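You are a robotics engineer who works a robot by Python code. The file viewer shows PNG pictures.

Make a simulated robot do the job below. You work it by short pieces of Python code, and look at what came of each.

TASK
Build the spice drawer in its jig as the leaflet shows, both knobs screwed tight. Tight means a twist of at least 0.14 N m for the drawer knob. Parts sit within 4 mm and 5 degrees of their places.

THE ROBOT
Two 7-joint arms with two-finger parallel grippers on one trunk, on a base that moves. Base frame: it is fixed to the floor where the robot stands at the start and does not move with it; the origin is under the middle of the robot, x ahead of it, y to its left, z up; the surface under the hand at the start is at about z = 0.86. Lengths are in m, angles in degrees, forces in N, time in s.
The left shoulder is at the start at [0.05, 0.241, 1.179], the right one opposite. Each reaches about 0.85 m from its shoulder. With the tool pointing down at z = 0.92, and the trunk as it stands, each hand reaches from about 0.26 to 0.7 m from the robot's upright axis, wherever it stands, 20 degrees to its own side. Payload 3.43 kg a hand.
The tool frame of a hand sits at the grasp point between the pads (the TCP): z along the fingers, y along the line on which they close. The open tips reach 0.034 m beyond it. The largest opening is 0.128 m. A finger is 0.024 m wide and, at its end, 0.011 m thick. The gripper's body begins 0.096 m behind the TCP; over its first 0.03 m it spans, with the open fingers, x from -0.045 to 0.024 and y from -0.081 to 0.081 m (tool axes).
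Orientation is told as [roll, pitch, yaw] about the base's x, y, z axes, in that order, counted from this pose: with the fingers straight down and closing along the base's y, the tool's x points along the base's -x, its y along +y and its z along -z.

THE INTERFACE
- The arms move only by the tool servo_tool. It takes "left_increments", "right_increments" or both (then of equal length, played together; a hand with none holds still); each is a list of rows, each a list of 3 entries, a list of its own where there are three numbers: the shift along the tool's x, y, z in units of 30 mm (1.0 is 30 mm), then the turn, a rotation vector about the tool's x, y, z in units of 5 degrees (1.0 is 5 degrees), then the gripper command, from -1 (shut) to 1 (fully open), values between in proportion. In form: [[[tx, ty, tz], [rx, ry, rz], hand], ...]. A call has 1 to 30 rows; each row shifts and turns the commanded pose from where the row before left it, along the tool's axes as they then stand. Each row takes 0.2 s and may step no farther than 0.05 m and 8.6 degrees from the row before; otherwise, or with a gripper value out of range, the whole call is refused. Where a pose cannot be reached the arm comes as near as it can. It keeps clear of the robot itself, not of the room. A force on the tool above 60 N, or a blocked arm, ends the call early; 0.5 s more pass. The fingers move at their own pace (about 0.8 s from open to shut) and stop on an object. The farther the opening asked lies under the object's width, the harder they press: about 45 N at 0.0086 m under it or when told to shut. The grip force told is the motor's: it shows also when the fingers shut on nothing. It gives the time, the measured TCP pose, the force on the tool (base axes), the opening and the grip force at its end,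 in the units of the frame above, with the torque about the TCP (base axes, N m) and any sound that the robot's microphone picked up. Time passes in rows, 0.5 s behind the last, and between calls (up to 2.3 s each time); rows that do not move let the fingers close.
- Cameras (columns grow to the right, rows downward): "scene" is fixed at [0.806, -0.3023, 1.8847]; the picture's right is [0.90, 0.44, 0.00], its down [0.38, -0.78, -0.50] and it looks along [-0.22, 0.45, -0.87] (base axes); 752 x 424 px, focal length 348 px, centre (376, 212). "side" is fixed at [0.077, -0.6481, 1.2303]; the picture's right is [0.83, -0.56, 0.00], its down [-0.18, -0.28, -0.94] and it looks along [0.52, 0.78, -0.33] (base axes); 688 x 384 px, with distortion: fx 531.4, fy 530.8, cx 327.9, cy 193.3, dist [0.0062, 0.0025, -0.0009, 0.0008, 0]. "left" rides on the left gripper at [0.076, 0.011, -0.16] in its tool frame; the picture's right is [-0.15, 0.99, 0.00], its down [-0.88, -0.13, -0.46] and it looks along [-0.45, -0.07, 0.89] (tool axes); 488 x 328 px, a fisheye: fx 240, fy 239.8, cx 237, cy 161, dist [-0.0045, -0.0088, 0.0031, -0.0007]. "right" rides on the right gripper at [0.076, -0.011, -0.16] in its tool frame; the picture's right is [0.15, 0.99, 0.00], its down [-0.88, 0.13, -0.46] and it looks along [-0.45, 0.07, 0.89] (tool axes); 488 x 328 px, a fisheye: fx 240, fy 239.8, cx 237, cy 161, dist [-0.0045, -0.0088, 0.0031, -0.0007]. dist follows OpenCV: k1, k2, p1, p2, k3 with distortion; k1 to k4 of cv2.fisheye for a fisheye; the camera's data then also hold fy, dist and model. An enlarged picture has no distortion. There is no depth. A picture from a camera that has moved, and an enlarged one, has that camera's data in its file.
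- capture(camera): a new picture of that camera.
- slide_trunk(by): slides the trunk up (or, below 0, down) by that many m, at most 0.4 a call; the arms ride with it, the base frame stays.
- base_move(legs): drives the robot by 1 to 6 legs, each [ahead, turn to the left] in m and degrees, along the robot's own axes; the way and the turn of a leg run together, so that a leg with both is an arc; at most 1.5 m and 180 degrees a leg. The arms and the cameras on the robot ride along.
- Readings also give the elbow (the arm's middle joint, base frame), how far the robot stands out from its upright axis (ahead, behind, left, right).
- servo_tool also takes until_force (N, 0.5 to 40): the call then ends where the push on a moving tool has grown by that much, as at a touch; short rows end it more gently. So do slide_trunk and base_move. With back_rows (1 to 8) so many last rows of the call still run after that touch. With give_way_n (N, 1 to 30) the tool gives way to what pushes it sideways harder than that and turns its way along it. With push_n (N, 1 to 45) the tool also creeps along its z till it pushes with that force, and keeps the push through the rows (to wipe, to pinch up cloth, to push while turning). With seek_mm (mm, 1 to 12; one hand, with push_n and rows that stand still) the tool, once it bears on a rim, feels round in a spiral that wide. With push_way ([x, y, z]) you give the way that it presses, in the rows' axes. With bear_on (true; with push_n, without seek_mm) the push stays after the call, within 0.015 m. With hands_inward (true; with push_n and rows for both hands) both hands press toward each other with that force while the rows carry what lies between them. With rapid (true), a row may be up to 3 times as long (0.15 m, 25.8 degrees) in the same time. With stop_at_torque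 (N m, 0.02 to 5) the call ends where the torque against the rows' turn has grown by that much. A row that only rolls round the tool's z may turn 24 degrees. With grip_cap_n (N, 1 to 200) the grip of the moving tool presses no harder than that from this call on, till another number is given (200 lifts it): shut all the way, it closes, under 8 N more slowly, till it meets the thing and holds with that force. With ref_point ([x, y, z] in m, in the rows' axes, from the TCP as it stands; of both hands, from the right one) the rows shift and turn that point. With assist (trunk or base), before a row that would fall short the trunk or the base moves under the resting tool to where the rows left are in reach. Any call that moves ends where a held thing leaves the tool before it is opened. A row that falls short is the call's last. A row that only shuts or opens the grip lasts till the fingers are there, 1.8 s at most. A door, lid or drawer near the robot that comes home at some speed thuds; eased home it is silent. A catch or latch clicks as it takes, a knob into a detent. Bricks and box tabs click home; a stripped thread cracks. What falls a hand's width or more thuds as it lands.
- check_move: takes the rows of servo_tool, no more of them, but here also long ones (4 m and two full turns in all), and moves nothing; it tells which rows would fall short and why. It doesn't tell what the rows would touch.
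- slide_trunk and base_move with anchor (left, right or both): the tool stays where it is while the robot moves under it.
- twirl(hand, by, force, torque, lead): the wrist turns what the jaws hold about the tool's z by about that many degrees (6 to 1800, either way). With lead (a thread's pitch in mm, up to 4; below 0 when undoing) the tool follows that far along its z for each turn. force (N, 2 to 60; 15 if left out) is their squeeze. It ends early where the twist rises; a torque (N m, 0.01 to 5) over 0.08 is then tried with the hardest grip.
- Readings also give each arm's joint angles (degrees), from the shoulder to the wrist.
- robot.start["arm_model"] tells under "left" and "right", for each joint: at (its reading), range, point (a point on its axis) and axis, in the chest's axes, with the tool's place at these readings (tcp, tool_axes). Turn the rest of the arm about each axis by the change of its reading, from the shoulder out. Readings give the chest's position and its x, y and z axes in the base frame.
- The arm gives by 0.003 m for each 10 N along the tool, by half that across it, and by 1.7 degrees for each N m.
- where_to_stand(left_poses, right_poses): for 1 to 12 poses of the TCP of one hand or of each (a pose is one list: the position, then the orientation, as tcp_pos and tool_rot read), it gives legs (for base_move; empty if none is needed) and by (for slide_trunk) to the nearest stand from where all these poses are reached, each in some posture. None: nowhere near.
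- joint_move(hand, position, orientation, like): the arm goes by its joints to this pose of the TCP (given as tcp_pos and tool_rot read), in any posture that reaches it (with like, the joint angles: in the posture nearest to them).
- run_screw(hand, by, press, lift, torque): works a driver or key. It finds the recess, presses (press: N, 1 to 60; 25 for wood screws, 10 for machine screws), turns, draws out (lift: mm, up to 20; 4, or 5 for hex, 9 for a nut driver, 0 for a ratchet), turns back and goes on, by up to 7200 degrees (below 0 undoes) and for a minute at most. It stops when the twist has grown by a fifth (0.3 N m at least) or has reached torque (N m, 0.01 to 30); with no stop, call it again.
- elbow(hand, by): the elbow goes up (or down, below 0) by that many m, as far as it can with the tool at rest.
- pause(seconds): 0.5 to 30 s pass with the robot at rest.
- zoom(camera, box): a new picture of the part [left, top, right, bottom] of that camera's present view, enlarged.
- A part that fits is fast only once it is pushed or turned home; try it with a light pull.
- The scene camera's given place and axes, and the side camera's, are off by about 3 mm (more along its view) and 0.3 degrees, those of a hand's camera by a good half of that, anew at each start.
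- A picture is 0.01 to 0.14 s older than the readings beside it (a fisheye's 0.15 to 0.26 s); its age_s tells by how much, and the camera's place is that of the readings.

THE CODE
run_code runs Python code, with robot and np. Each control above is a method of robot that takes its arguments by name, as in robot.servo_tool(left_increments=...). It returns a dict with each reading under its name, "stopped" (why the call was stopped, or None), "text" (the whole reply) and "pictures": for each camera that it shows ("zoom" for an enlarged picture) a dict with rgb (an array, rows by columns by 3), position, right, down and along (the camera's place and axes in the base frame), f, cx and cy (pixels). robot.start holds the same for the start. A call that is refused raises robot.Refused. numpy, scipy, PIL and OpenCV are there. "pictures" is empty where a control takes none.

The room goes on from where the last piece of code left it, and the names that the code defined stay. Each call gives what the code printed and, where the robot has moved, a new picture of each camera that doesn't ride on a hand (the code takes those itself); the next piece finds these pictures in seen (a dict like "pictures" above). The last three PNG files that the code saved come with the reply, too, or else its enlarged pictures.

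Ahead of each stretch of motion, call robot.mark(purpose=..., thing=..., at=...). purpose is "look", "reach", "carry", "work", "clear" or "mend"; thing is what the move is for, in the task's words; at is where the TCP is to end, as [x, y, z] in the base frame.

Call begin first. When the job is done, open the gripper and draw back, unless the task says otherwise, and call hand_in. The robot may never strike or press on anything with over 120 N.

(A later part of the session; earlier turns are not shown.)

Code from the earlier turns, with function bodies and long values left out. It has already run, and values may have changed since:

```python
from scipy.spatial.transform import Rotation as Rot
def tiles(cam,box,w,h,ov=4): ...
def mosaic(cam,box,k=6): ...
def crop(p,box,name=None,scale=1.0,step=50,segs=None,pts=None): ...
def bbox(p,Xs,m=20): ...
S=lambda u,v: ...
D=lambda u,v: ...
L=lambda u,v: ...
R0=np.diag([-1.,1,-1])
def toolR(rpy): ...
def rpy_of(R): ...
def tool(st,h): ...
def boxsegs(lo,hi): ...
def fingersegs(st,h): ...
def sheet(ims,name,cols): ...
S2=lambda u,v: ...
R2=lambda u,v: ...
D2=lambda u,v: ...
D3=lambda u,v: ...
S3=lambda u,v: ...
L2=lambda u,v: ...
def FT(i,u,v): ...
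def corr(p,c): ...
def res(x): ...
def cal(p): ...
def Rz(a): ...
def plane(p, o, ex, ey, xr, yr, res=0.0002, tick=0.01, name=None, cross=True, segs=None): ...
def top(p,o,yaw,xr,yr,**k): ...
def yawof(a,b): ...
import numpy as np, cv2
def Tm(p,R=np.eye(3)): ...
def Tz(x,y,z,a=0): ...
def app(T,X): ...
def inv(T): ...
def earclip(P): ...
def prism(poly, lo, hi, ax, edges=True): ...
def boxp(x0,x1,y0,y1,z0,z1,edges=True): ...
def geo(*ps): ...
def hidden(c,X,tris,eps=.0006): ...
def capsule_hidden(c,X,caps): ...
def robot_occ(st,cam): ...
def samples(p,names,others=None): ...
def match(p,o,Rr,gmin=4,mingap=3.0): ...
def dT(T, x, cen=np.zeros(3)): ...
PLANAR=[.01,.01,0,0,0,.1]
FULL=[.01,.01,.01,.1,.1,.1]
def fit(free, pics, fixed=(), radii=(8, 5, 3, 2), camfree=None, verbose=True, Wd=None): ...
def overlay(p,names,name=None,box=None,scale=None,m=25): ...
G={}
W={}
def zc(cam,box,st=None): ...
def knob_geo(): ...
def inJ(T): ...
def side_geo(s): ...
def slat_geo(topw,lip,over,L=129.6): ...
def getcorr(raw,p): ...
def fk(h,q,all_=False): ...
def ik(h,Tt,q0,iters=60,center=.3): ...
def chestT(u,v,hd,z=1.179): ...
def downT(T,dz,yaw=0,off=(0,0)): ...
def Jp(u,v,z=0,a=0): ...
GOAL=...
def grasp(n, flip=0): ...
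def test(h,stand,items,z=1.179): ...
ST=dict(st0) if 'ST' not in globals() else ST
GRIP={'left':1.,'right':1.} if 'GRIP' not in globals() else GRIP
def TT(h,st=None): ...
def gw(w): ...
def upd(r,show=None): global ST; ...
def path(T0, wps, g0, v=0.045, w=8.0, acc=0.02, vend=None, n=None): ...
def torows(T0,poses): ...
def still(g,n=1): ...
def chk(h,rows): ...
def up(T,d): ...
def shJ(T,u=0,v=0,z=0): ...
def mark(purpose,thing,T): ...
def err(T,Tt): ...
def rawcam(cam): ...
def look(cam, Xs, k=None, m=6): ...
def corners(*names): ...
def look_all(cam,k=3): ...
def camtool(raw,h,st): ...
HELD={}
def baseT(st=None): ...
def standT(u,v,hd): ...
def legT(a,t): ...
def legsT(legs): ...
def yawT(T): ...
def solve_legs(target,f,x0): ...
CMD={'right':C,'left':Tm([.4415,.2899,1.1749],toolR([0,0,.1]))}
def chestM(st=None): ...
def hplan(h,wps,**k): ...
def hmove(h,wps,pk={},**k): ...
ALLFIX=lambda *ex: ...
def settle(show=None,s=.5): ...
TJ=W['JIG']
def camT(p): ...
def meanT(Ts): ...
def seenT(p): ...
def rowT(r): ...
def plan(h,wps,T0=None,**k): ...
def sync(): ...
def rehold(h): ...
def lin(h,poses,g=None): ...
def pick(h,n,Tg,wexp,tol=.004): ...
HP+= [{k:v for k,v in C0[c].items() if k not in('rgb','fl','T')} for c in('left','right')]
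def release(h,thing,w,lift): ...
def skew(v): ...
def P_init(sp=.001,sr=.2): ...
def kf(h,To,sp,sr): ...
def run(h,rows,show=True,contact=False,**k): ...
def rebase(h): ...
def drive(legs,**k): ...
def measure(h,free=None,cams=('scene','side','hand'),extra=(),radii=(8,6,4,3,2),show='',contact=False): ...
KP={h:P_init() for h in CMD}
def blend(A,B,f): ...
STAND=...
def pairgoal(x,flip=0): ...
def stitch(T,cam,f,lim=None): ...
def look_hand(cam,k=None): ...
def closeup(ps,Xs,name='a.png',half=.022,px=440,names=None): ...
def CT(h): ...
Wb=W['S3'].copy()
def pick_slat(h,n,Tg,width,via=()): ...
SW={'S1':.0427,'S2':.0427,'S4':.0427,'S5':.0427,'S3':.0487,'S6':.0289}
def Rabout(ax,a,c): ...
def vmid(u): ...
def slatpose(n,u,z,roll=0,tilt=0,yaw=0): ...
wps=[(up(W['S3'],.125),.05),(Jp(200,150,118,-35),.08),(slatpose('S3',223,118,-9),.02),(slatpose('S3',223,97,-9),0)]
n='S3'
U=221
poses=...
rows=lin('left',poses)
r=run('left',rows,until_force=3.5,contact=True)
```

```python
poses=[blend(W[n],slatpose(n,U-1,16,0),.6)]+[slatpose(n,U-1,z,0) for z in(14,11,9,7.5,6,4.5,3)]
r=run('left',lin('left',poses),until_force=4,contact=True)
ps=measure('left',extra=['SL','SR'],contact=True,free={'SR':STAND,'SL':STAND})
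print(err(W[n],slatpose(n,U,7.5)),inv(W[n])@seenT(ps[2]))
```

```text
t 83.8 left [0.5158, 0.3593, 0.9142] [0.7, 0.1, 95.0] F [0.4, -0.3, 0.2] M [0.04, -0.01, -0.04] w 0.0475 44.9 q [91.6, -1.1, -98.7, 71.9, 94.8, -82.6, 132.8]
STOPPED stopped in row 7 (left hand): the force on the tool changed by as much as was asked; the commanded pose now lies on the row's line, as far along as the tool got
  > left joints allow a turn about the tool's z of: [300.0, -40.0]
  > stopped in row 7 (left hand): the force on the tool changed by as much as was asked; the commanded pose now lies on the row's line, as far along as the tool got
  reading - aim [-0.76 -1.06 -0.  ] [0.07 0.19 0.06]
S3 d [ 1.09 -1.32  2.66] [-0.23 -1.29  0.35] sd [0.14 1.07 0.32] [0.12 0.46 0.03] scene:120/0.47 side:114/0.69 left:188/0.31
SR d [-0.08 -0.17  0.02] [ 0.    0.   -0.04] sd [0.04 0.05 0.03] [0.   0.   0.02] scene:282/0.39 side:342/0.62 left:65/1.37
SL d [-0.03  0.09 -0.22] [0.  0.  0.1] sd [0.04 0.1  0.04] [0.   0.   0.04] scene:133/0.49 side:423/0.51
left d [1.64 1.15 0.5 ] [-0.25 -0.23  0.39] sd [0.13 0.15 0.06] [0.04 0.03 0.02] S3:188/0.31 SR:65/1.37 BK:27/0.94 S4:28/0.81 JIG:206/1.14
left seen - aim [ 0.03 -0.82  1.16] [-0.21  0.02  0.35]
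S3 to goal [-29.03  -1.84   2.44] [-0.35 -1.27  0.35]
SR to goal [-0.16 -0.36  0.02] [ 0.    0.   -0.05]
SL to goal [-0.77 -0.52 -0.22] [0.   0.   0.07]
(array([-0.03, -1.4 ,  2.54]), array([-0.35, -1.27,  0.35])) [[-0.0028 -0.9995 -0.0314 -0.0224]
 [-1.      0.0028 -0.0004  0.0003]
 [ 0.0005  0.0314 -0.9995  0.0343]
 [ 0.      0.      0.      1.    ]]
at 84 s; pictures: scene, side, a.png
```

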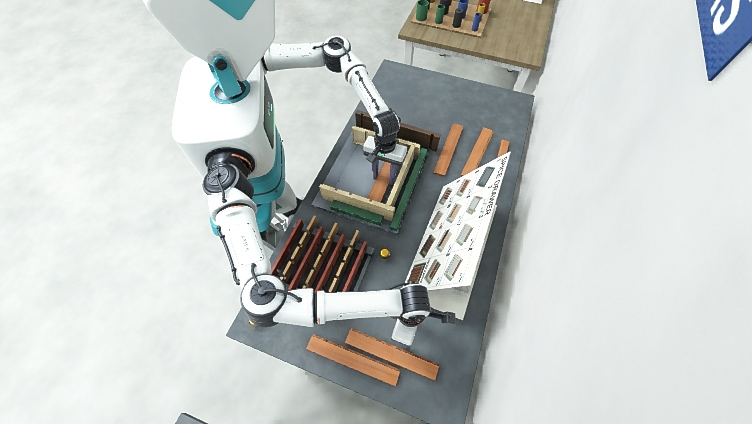

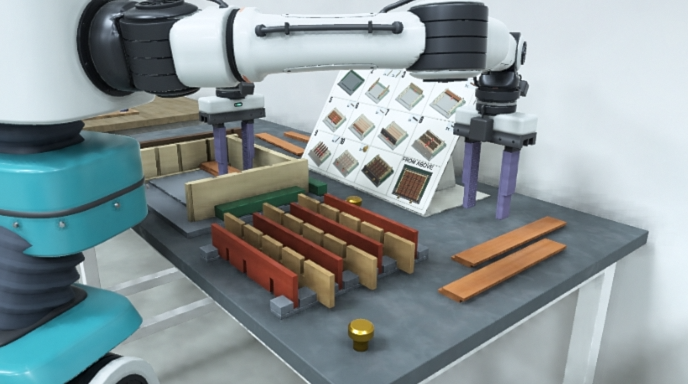

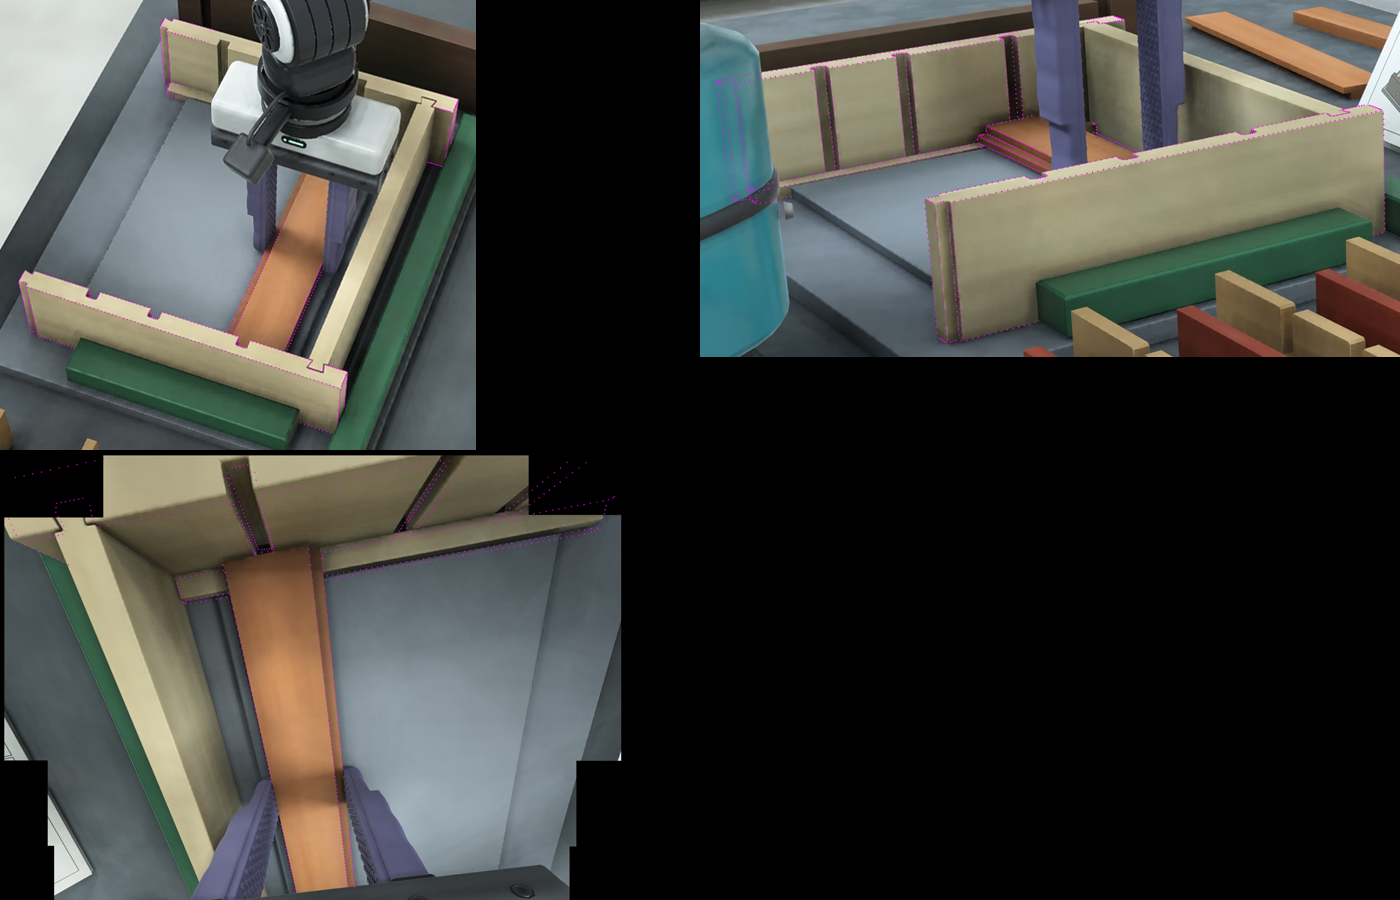

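```python
HP.pop()
src5=r'''
def setcam(p,T):
    p['position']=T[:3,3].copy();p['right'],p['down'],p['along']=T[:3,:3].T.copy()
def measure(h,free=None,cams=('scene','side','hand'),extra=(),radii=(8,6,4,3,2),show='',contact=False,heldsig=FULL):
    if ST.get('rest')!=ST['time']:
        settle();ST['rest']=ST['time']
    n=HELD[h][0] if h in HELD else None
    fr={n:heldsig} if n else {}
    fr.update(free or {});ps=[];cf={}
    for c in cams:
        if c in('scene','side'): ps.append(look(c,corners(*fr,*extra)))
        else:
            c=h if c=='hand' else c;p=look_hand(c);best=None
            starts=[camT(p),CMD[c]@CT(c)];starts.append(blend(*starts,.5))
            for T in starts:
                setcam(p,T);o=fit({},[p],fixed=ALLFIX(*([] if n is None else [n])),camfree={0:[.0015]*3+[.003]*3},radii=(10,6,3),verbose=False)
                sc=0 if o is None else sum(np.sum(np.exp(-(r/.8)**2)) for r in o[2])
                if best is None or sc>best[0]: best=sc,camT(p)
            setcam(p,best[1])
            if n and c==h and best[0]>150: W[n]=seenT(p)@HELD[h][1]
            cf[len(ps)]=[.001]*3+[.002]*3;ps.append(p)
    out=fit(fr,ps,fixed=ALLFIX(*fr),camfree=cf,radii=radii)
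    for i in cf:
        HP.append({k:v for k,v in ps[i].items() if k not in('rgb','fl')});c=ps[i]['cam']
        print(c,'seen - aim',*err(seenT(ps[i]),CMD[c]))
        if not contact: kf(c,seenT(ps[i]),.0007,.16)
    if n: rehold(h)
    for m in fr:
        if m in GOAL: print(m,'to goal',*err(W[m],GOAL[m]))
    ims=[overlay(p,list(fr)+list(extra)) for p in ps]
    if not show:
        sheet([i.resize((int(i.width*min(700/i.width,450/i.height)),int(i.height*min(700/i.width,450/i.height)))) for i in ims],'a.png',2)
    for i,nm in zip(ims,show):
        if nm!='-': i.save(nm+'.png')
    return ps
'''
open('movelib4.py','w').write(src5);exec(src5)
W['S3']=slatpose('S3',220.5,7.7)
T0=CMD['left'].copy()
release('left','first floor slat',.0547,.0)
mark('work','first floor slat',shJ(T0,-34,0,0))
rows=plan('left',[(shJ(T0,0,0,19),.008,None),(shJ(T0,-69,0,19),.012,None),(shJ(T0,-69,0,1.0),0,None)],v=.03,acc=.015)
r=run('left',rows,contact=True)
ps=measure('left',free={'S3':[.01,.002,.002,0,0,.05]},extra=['SL','SR'])
print(inJ(seenT(ps[2])))
```

```text
t 85.0 left [0.5158, 0.3594, 0.9142] [0.6, 0.1, 95.0] F [0.4, 0.7, -0.1] M [-0.02, 0.0, -0.01] w 0.0544 0.0 q [91.6, -1.0, -98.7, 71.9, 94.7, -82.5, 132.9]
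  > left joints allow a turn about the tool's z of: [300.0, -40.0]
  reading - aim [-0.75 -0.96 -0.  ] [0.07 0.09 0.06]
t 86.6 left [0.448, 0.3529, 0.9153] [0.6, 0.1, 95.0] F [-0.1, -0.2, 1.0] M [0.03, 0.0, -0.02] w 0.0544 0.1 q [92.4, 8.1, -98.5, 92.9, 92.5, -81.9, 144.7]
  > left joints allow a turn about the tool's z of: [310.0, -30.0]
  reading - aim [ 0.14 -1.41  0.1 ] [0.07 0.09 0.06]
S3 d [-0.01  0.4   0.29] [0.   0.   0.04] sd [0.04 0.06 0.06] [0.   0.   0.02] scene:239/0.15 side:113/0.62 left:270/0.37
left d [-0.07  0.02 -0.01] [ 0.   -0.01 -0.01] sd [0.08 0.08 0.03] [0.02 0.02 0.02] S3:270/0.37 SR:366/0.96 BK:119/0.74 S4:22/0.72 JIG:209/1.18
left seen - aim [0.33 0.53 0.5 ] [-0.04  0.09  0.01]
S3 to goal [-29.47  -0.04   0.39] [0.   0.   0.04]
(array([129.1 ,  -0.15,  44.16]), array([179.4 ,  -0.21, -90.15]))
at 87 s; pictures: scene, side, a.png
```

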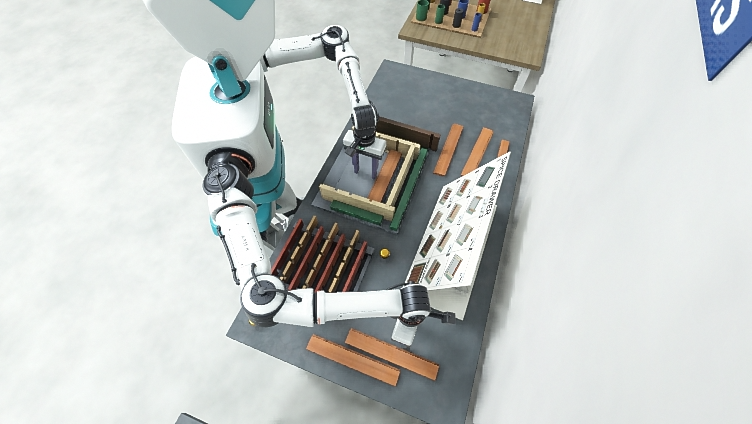

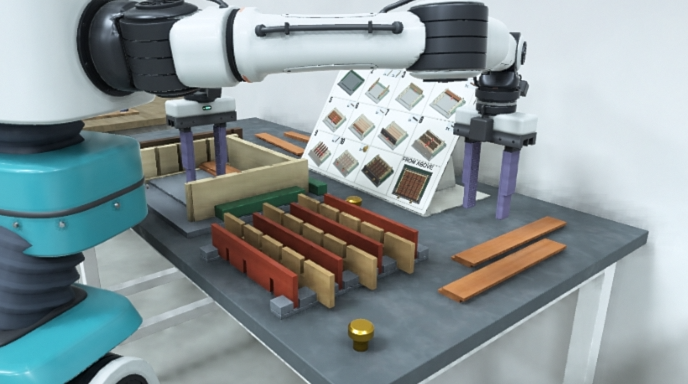

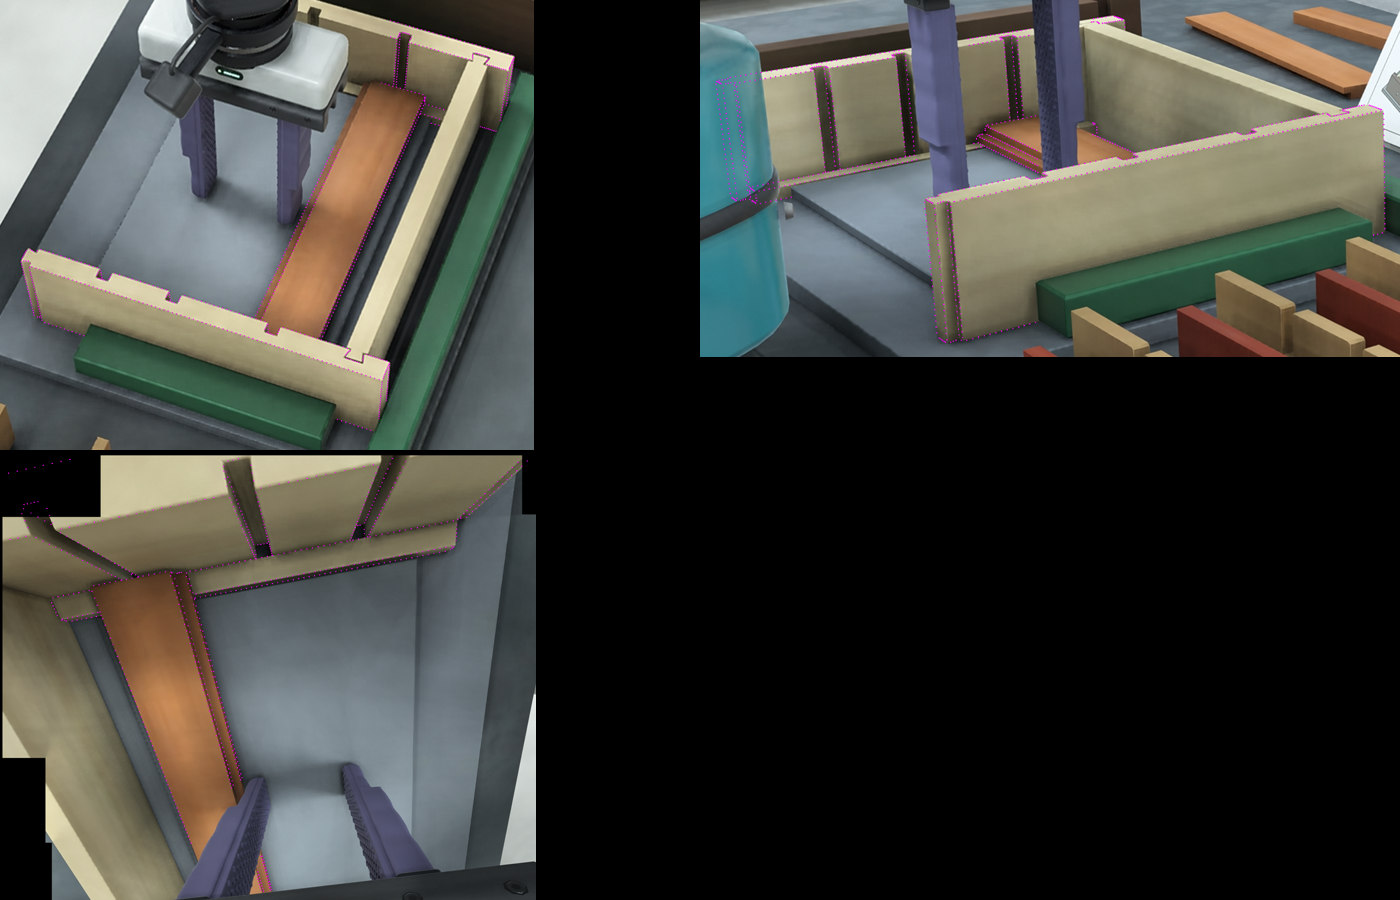

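```python
T0=CMD['left'].copy()
rows=torows(T0,[(shJ(T0,u,0,-.8),GRIP['left']) for u in(3,6,10,15,20,25,29,32,34,35.5,37,38.5,40,41.5)])
r=run('left',rows,until_force=4,contact=True)
print(err(CMD['left'],T0))
W['S3']=slatpose('S3',250.5,8)
SLAT=[.01,.002,.002,0,0,.05]
ps=measure('left',free={'S3':SLAT,'BK':[.002,.0005,0,0,0,.01]},extra=['SL','SR'],contact=True)
print(inJ(seenT(ps[2])),inJ(W['S3']),inJ(W['BK']))
```

```text
t 90.2 left [0.4834, 0.356, 0.9155] [0.7, 0.1, 95.0] F [-1.6, -0.3, 0.2] M [0.01, 0.06, 0.0] w 0.0544 0.0 q [92.5, 3.4, -99.1, 82.4, 94.2, -81.8, 138.8]
STOPPED stopped in row 13 (left hand): the force on the tool changed by as much as was asked; the commanded pose now lies on the row's line, as far along as the tool got
  > left joints allow a turn about the tool's z of: [310.0, -30.0]
  > stopped in row 13 (left hand): the force on the tool changed by as much as was asked; the commanded pose now lies on the row's line, as far along as the tool got
  reading - aim [ 0.   -1.59  0.78] [0.07 0.18 0.06]
(array([35.6,  0. , -0.8]), array([-0.,  0., -0.]))
S3 d [ 0.31 -0.42 -0.02] [0.   0.   0.02] sd [0.05 0.09 0.07] [0.   0.   0.03] scene:94/0.24 side:123/0.66 left:262/0.49
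BK d [ 0.85 -0.15  0.  ] [ 0.   0.  -0.1] sd [0.05 0.07 0.  ] [0.   0.   0.03] scene:246/0.43 side:136/0.30 left:116/0.28
left d [ 0.14  0.59 -0.29] [-0.07  0.08  0.  ] sd [0.08 0.09 0.04] [0.02 0.02 0.02] S3:262/0.49 BK:116/0.28 SR:343/0.93 S4:26/0.61 JIG:190/1.02
left seen - aim [ 0.25 -1.05  0.14] [ 0.03  0.12 -0.03]
S3 to goal [ 0.77 -0.88  0.38] [0.   0.   0.02]
BK to goal [ 0.68 -0.4   0.  ] [ 0.    0.   -0.03]
(array([164.69,  -1.6 ,  43.32]), array([179.36,  -0.14, -90.19])) (array([250.77,  -0.88,   7.98]), array([0.  , 0.  , 0.02])) (array([258.43,  -0.67,   0.1 ]), array([   0.  ,    0.  , -179.96]))
at 91 s; pictures: scene, side, a.png
```

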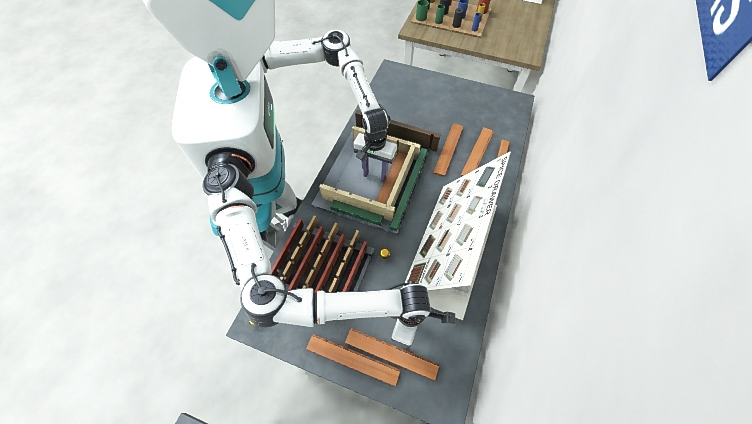

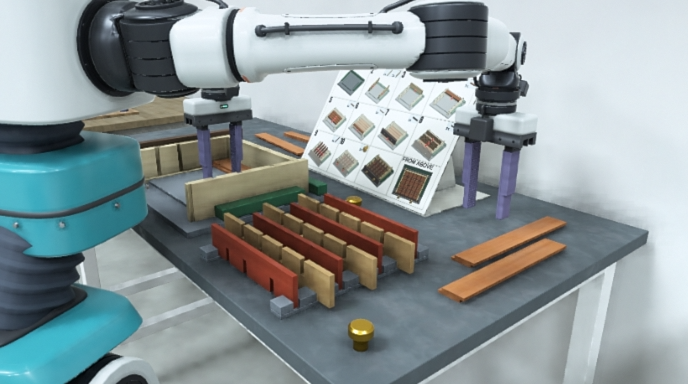

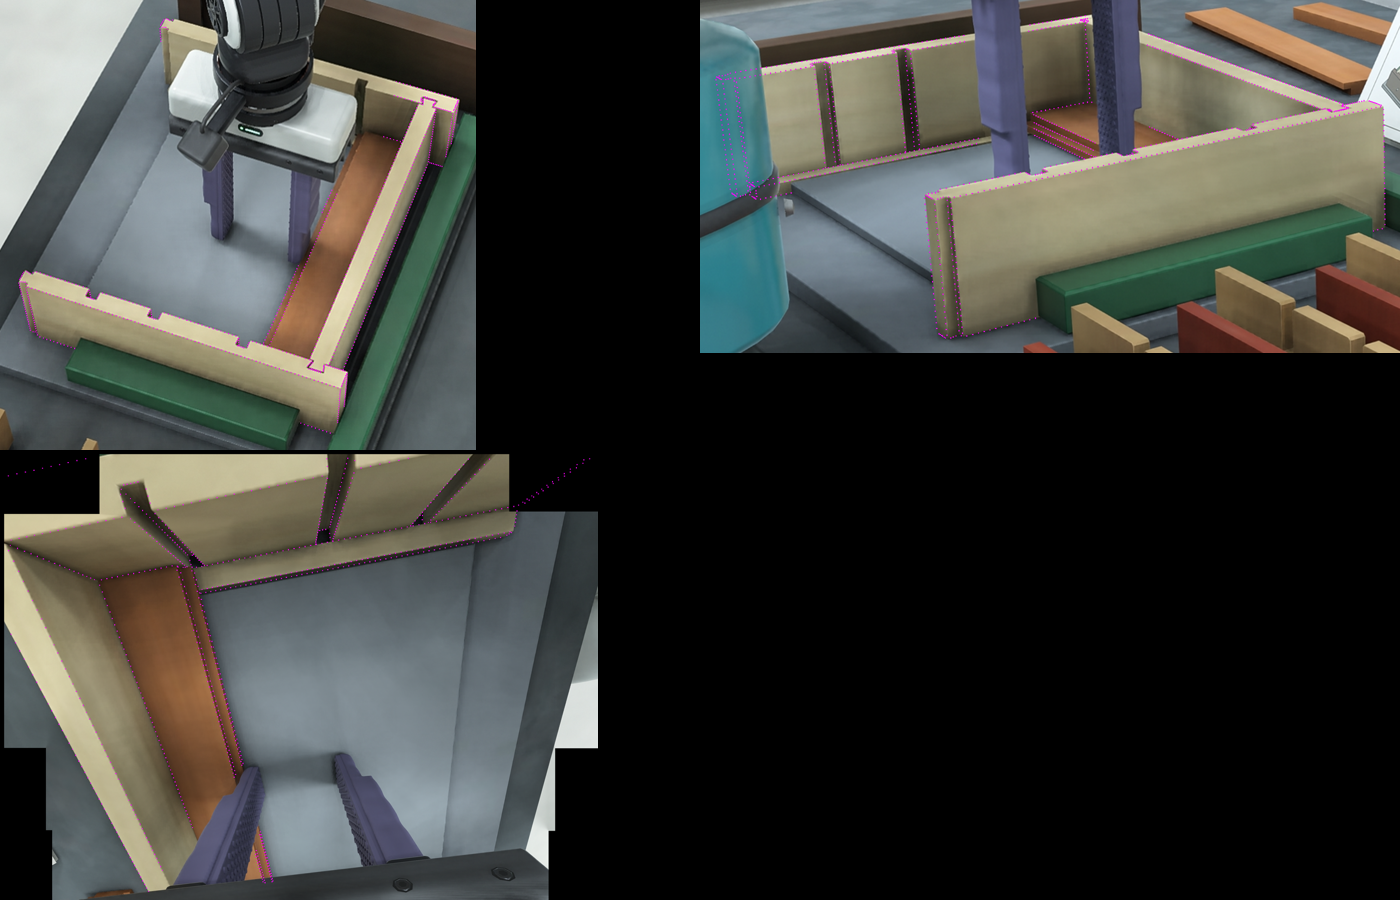

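```python
def run2(rl,rr,show=True,**k):
    N=max(len(rl),len(rr));rl=rl+still(rl[-1][2],N-len(rl));rr=rr+still(rr[-1][2],N-len(rr))
    r=upd(robot.servo_tool(left_increments=rl,right_increments=rr,**k),'both' if show else None)
    for h,rows in(('left',rl),('right',rr)):
        p0=CMD[h][:3,3].copy()
        for x in rows: CMD[h]=CMD[h]@rowT(x)
        GRIP[h]=rows[-1][2];F=np.eye(6);F[:3,3:]=-skew(CMD[h][:3,3]-p0);KP[h]=F@KP[h]@F.T
        sync();e=err(TT(h),CMD[h]);print(h,' reading - aim',*e)
        if r.get('stopped') or np.abs(e[0]).max()>5 or np.abs(e[1]).max()>1.5: rebase(h)
        else: kf(h,TT(h),.0011,.2)
    return r
def robotT(x,y,z,yaw):
    T=chestM();T[2,3]=0;return T@Tz(x,y,z,yaw)@Tm([0,0,0],R0)
T0=CMD['left'].copy();park=robotT(.34,.40,1.07,-25)
rl=plan('left',[(shJ(T0,-8,0,4),.004,None),(shJ(T0,-12,0,125),.05,None),(park,0,gw(.056))])
GS1=Tm([0,.053,0])@grasp('S1',1);Tg=W['S1']@GS1
rr=plan('right',[(up(Tg,.03),0,None)],v=.015)
print(len(rl),len(rr));chk('left',rl);chk('right',rr)
mark('reach','middle floor slat',Tg)
r=run2(rl,rr)
Wb=W['S1'].copy()
ps=measure('right',free={'S1':PLANAR,'S2':PLANAR})
print(err(W['S1'],Wb),err(seenT(ps[2]),Tg))
```

```text
16 6
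16 rows: every row is in reach
6 rows: every row is in reach
t 94.8 left [0.1508, 0.6698, 1.0674] [-0.1, 0.1, 9.7] F [0.0, -0.1, 0.0] M [-0.02, -0.02, -0.04] w 0.0613 0.0 q [98.2, 84.0, -75.1, 117.0, 101.8, -110.1, 10.2]
t 94.8 right [0.8311, -0.1445, 0.9243] [0.0, 0.0, -175.3] F [0.1, 0.4, -0.6] M [0.02, -0.03, 0.01] w 0.0574 0.1 q [96.3, 71.3, -106.2, 50.8, -82.1, 83.4, 8.7]
  > left joints allow a turn about the tool's z of: [180.0, -160.0]
  > right joints allow a turn about the tool's z of: [160.0, -180.0]
left  reading - aim [ 1.18  0.44 -2.6 ] [-0.11  0.09  0.06]
right  reading - aim [ 0.03 -1.05 -0.2 ] [0.   0.   0.34]
S1 d [-0.05 -0.05  0.  ] [ 0.    0.   -0.02] sd [0.07 0.05 0.  ] [0.   0.   0.03] scene:7/0.07 side:296/0.32 right:208/0.22
S2 d [-0.03  0.04  0.  ] [0.   0.   0.02] sd [0.05 0.04 0.  ] [0.   0.   0.02] scene:138/0.31 side:226/0.31 right:52/0.36
right d [ 0.07 -0.09  0.2 ] [ 0.01  0.01 -0.  ] sd [0.41 0.44 0.29] [0.1  0.09 0.06] S1:208/0.22 S2:52/0.36
right seen - aim [ 0.59 -0.5   0.43] [-0.    0.07  0.37]
S1 to goal [ 205.95 -551.22  -19.64] [  0.     0.   -90.75]
S2 to goal [ 150.08 -602.54  -19.64] [  0.     0.   -89.99]
(array([-0.05, -0.04,  0.  ]), array([ 0.  ,  0.  , -0.02])) (array([ 0.63, -0.53, 30.4 ]), array([-0.  ,  0.07,  0.37]))
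at 95 s; pictures: scene, side, a.png
```

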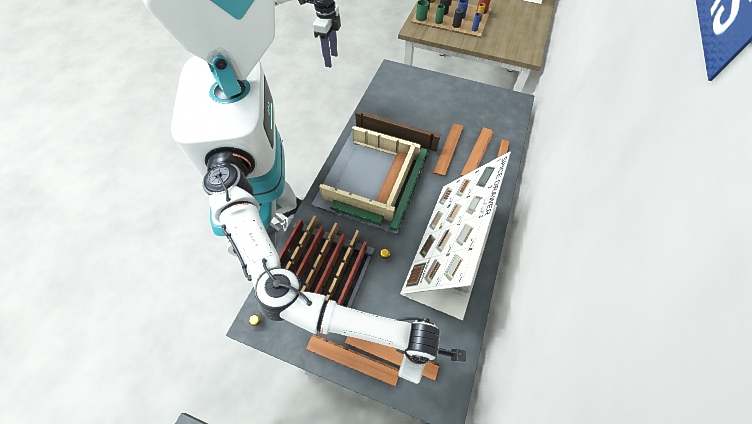

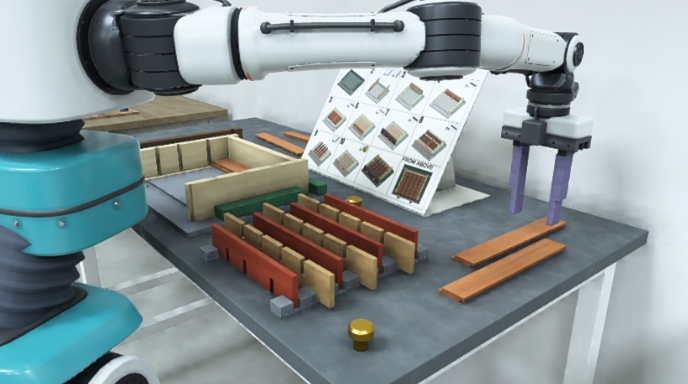

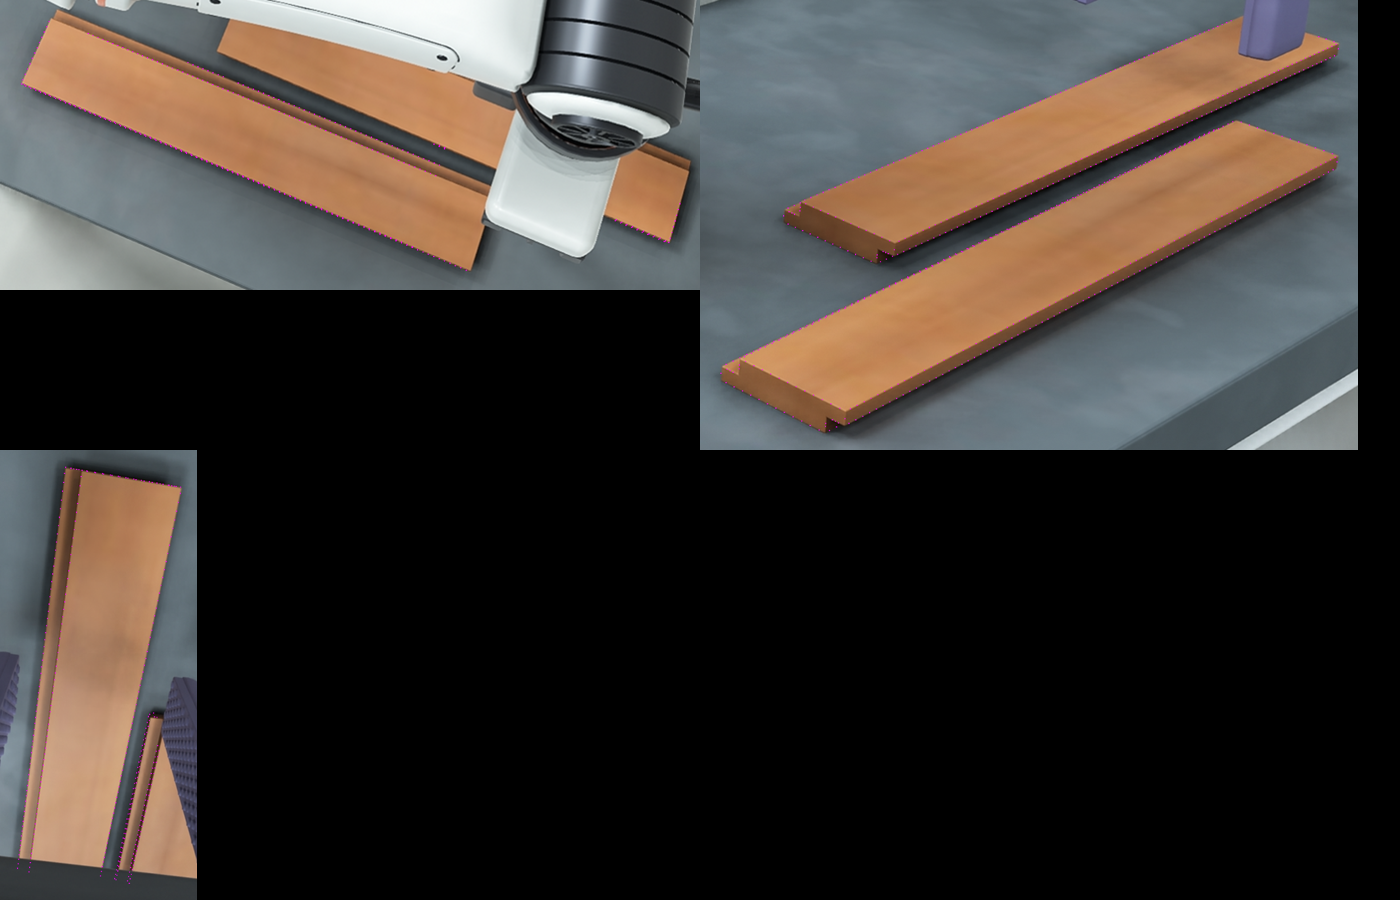

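```python
def pick_slat(h,n,Tg,width):
    g=gw(width+.013);hi=CMD[h][2,3]-Tg[2,3]
    rows=plan(h,([(up(Tg,.04),.02,g)] if hi>.05 else [])+[(up(Tg,.007),0,g)],v=.035,vend=.006)
    r=run(h,rows)
    if r.get('stopped'): return False
    rows=torows(CMD[h],[(up(Tg,z/1000),g) for z in(5,3,1.5,0,-1.5,-3,-4.5)])
    r=run(h,rows,until_force=3,contact=True)
    print('touch at',err(CMD[h],Tg))
    if not r.get('stopped'): return False
    r=run(h,still(-1.),contact=True);w=ST[h+'_grip_width']
    HELD[h]=(n,inv(up(Tg,.0005))@W[n]);print('grip',w)
    return abs(w-width)<.004
n='S1';Tg=W[n]@GS1
ok=pick_slat('right',n,Tg,SW[n])
U=inJ(W['S3'])[0][0]-42.5-2.5
if ok:
    mark('carry','middle floor slat',slatpose(n,U,8,0,15)@GS1)
    wps=[(up(W[n],.11),.05),(Jp(280,-490,110,-72),.07),(Jp(225,-260,120,-20)@Rabout('x',4,[0,0,0]),.08),(slatpose(n,U,120,9,15),.02),(slatpose(n,U,97,9,15),0)]
    rows=hplan('right',wps);r=chk('right',rows)
    if 'every row' in r['text']:
        r=run('right',rows)
        ps=measure('right',extra=['SL','SR'])
        print(err(W[n],slatpose(n,U,97,9,15)));print(inv(W[n])@seenT(ps[2]))
```

```text
t 96.5 right [0.8325, -0.1445, 0.9021] [0.2, 0.0, -175.3] F [-0.9, 0.5, 0.1] M [0.01, 0.01, -0.02] w 0.0561 0.0 q [93.5, 70.8, -105.9, 50.1, -81.1, 81.2, 8.3]
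  > right joints allow a turn about the tool's z of: [160.0, -180.0]
  reading - aim [ 1.47 -1.11  0.6 ] [-0.2   0.    0.35]
t 98.4 right [0.8323, -0.1449, 0.8939] [0.1, 0.0, -175.3] F [0.3, 0.6, 0.8] M [0.05, 0.0, 0.0] w 0.0561 0.0 q [92.4, 70.8, -105.9, 50.2, -80.7, 80.1, 8.3]
STOPPED stopped in row 7 (right hand): the force on the tool changed by as much as was asked; the commanded pose now lies on the row's line, as far along as the tool got
  > right joints allow a turn about the tool's z of: [160.0, -180.0]
  > stopped in row 7 (right hand): the force on the tool changed by as much as was asked; the commanded pose now lies on the row's line, as far along as the tool got
  reading - aim [ 1.23 -1.5   0.  ] [-0.1   0.    0.35]
touch at (array([ 0. , -0. , -0.6]), array([ 0., -0.,  0.]))
t 99.4 right [0.8323, -0.145, 0.8939] [0.0, -0.2, -175.7] F [-0.1, -0.1, -0.2] M [0.04, 0.03, 0.0] w 0.0416 44.5 q [92.3, 70.8, -105.8, 50.1, -80.7, 80.2, 8.8]
  > right joints allow a turn about the tool's z of: [160.0, -180.0]
  reading - aim [ 1.23 -1.6   0.  ] [ 0.    0.2  -0.05]
grip 0.0416
21 rows: every row is in reach
t 104.0 right [0.4851, 0.4068, 1.015] [15.2, 8.9, -82.5] F [-1.0, -0.1, -0.6] M [0.0, -0.01, 0.0] w 0.0416 45.0 q [106.7, 15.2, -97.7, 100.3, -92.2, 81.6, 23.8]
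  > right joints allow a turn about the tool's z of: [150.0, -190.0]
  reading - aim [-1.81  1.2  -1.  ] [ 0.21 -0.01  0.05]
S1 d [-0.29 -0.21  0.3 ] [ 0.14  0.06 -0.09] sd [0.04 0.05 0.09] [0.04 0.17 0.03] scene:78/0.48 side:355/0.29 right:145/0.23
right d [0.22 0.02 0.09] [-0.01  0.01  0.01] sd [0.07 0.08 0.06] [0.02 0.01 0.01] S1:145/0.23 SL:283/1.30 BK:62/0.19 FR:382/0.81 S3:32/0.54 S4:373/0.54 S5:329/0.26 S6:266/0.34 JIG:334/0.93
right seen - aim [-1.67  1.58 -0.52] [0.2  0.04 0.02]
S1 to goal [ -4.89   1.87 100.14] [  9.28 -14.91   1.04]
(array([-2.19,  1.57, -0.37]), array([ 0.34,  0.07, -0.08]))
[[-0.0026  1.      0.0002 -0.0213]
 [ 1.      0.0026 -0.0019  0.0531]
 [-0.0019  0.0002 -1.      0.0345]
 [ 0.      0.      0.      1.    ]]
at 105 s; pictures: scene, side, a.png
```

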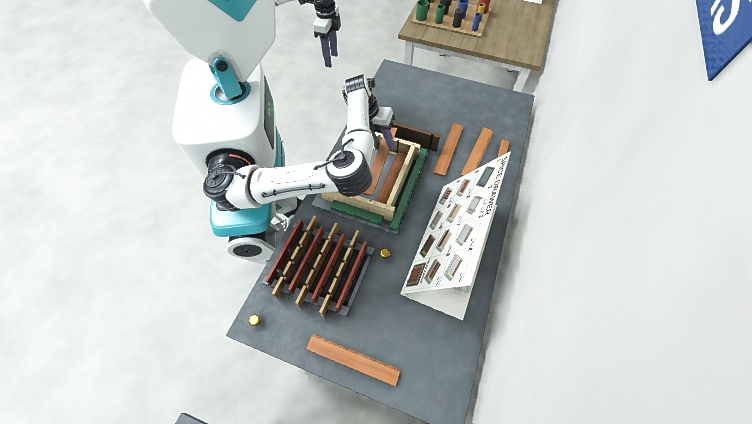

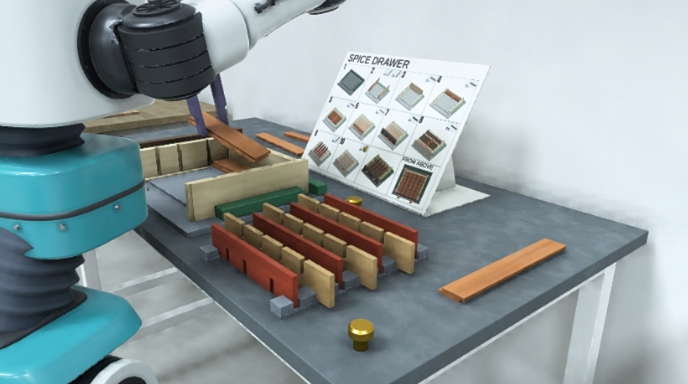

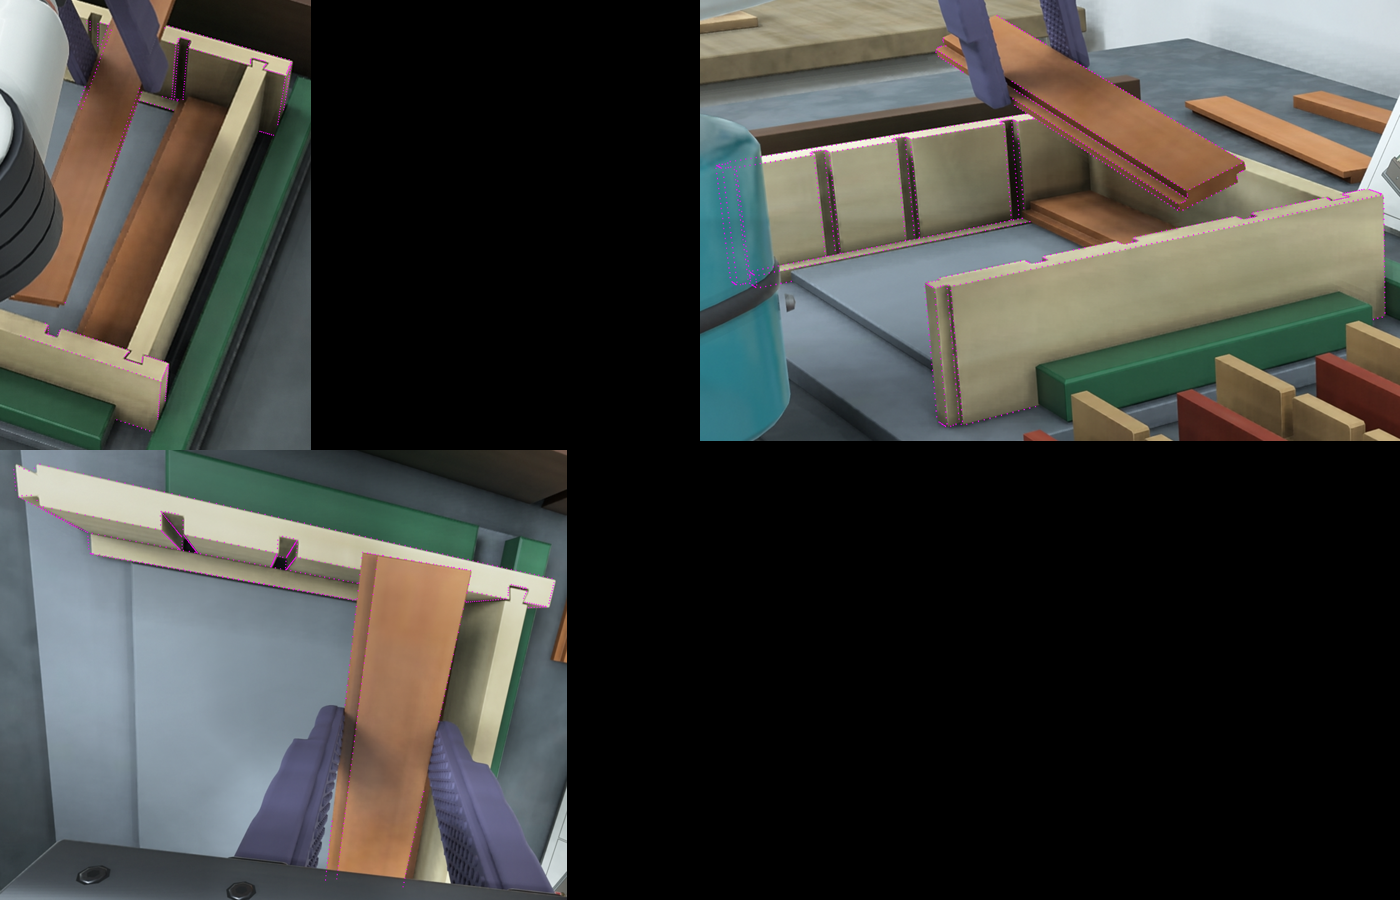

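```python
def side_geo(s):
    pl=[(125,-7.5),(125,7.5),(107.15,7.5),(109,0),(96,0),(97.85,7.5)]
    for c in(45,-25,-75): pl+=[(c+4.5,7.5),(c+4.5,0),(c-4.5,0),(c-4.5,7.5)]
    pl+=[(-124.8,7.5),(-124.8,3.75),(-131.8,5.5),(-131.8,-5.5),(-124.8,-3.75),(-124.8,-7.5)]
    return geo(prism([(x,y*s) for x,y in pl],0,69.4,2),boxp(-124.8,94.5,7.5*s,17.4*s,0,7.8))
G['SR']=side_geo(1);G['SL']=side_geo(-1)
SIDE=[.002,.002,0,0,0,.01]
out=fit({'SL':SIDE,'SR':SIDE,n:FULL},ps,fixed=ALLFIX('SL','SR'),camfree={2:[.001]*3+[.002]*3},radii=(5,3,2));rehold('right')
print(inJ(W['SL']),inJ(W['SR']),vmid(180))
def lower_slat(h,n,U,roll,tilt,force=6):
    poses=[blend(W[n],slatpose(n,U,95,roll,tilt),.6),slatpose(n,U,93,roll,tilt)]
    poses+=[slatpose(n,U,z,roll*f,tilt) for z,f in((88,1),(78,1),(68,1),(58,1),(50,1),(43,1),(35,.8),(28,.55),(21,.3),(16,.1),(13,0),(11,0),(9.5,0),(8,0),(6.5,0),(5,0),(3.5,0))]
    rows=lin(h,poses);r=chk(h,rows)
    if 'every row' in r['text']:
        r=run(h,rows,until_force=force,contact=True);print(err(W[n],slatpose(n,U,8,0,tilt)))
lower_slat('right',n,U,9,15)
ps=measure('right',extra=['SL','SR','S3'],contact=True)
print(err(W[n],slatpose(n,U,8,0,15)),inJ(seenT(ps[2])))
```

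```text
SL d [0.76 0.02 0.  ] [ 0.    0.   -0.08] sd [0.03 0.04 0.  ] [0.   0.   0.02] scene:137/0.39 side:429/0.65 right:287/0.68
SR d [0.12 0.01 0.  ] [0.   0.   0.05] sd [0.04 0.06 0.  ] [0.   0.   0.03] scene:85/0.26 side:351/0.61
S1 d [ 0.03  0.   -0.01] [-0.   -0.   -0.02] sd [0.04 0.06 0.09] [0.04 0.17 0.03] scene:76/0.40 side:355/0.29 right:145/0.22
right d [ 0.08 -0.01  0.1 ] [-0.01  0.01 -0.02] sd [0.06 0.09 0.06] [0.02 0.01 0.01] SL:287/0.68 S1:145/0.22 BK:63/0.19 FR:383/0.83 S3:30/0.59 S4:373/0.49 S5:327/0.23 S6:266/0.31 JIG:332/0.85
(array([155.49, 137.33,  -0.12]), array([ 0.  ,  0.  , -0.02])) (array([ 155.46, -138.26,    0.12]), array([ 0.,  0., -0.])) (np.float64(-0.4676053044438788), np.float64(260.5855901333075))
19 rows: every row is in reach
t 109.6 right [0.4879, 0.4105, 0.921] [15.2, -0.2, -84.4] F [-0.7, 2.8, -0.1] M [0.07, 0.01, 0.02] w 0.0416 44.9 q [98.6, 6.8, -105.9, 90.9, -95.7, 81.1, 23.8]
STOPPED stopped in row 16 (right hand): the force on the tool changed by as much as was asked; the commanded pose now lies on the row's line, as far along as the tool got
  > right joints allow a turn about the tool's z of: [150.0, -190.0]
  > stopped in row 16 (right hand): the force on the tool changed by as much as was asked; the commanded pose now lies on the row's line, as far along as the tool got
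  reading - aim [-2.39  0.59  0.  ] [ 0.14 -0.15  0.38]
(array([0.  , 0.  , 2.14]), array([ 0.,  0., -0.]))
S1 d [ 1.39 -1.79  1.9 ] [-0.99 -0.64 -0.13] sd [0.06 0.07 0.11] [0.07 0.2  0.04] scene:115/0.23 side:94/0.28 right:122/0.31
right d [ 0.02  0.13 -0.02] [-0.02  0.    0.01] sd [0.05 0.06 0.04] [0.02 0.01 0.01] S1:122/0.31 SL:277/0.76 BK:99/0.43 FR:163/1.05 S3:54/0.74 S4:150/0.73 S5:73/0.38 JIG:187/1.21
right seen - aim [-2.38  0.91  0.55] [ 0.41 -0.11  0.43]
S1 to goal [-3.4  -1.01 15.7 ] [ -0.61 -15.67   0.38]
(array([-0.71, -0.54,  4.25]), array([-0.65, -0.67,  0.3 ])) (array([173.78,  52.05,  50.01]), array([164.84,  -0.08,  90.56]))
at 110 s; pictures: scene, side, a.png
```

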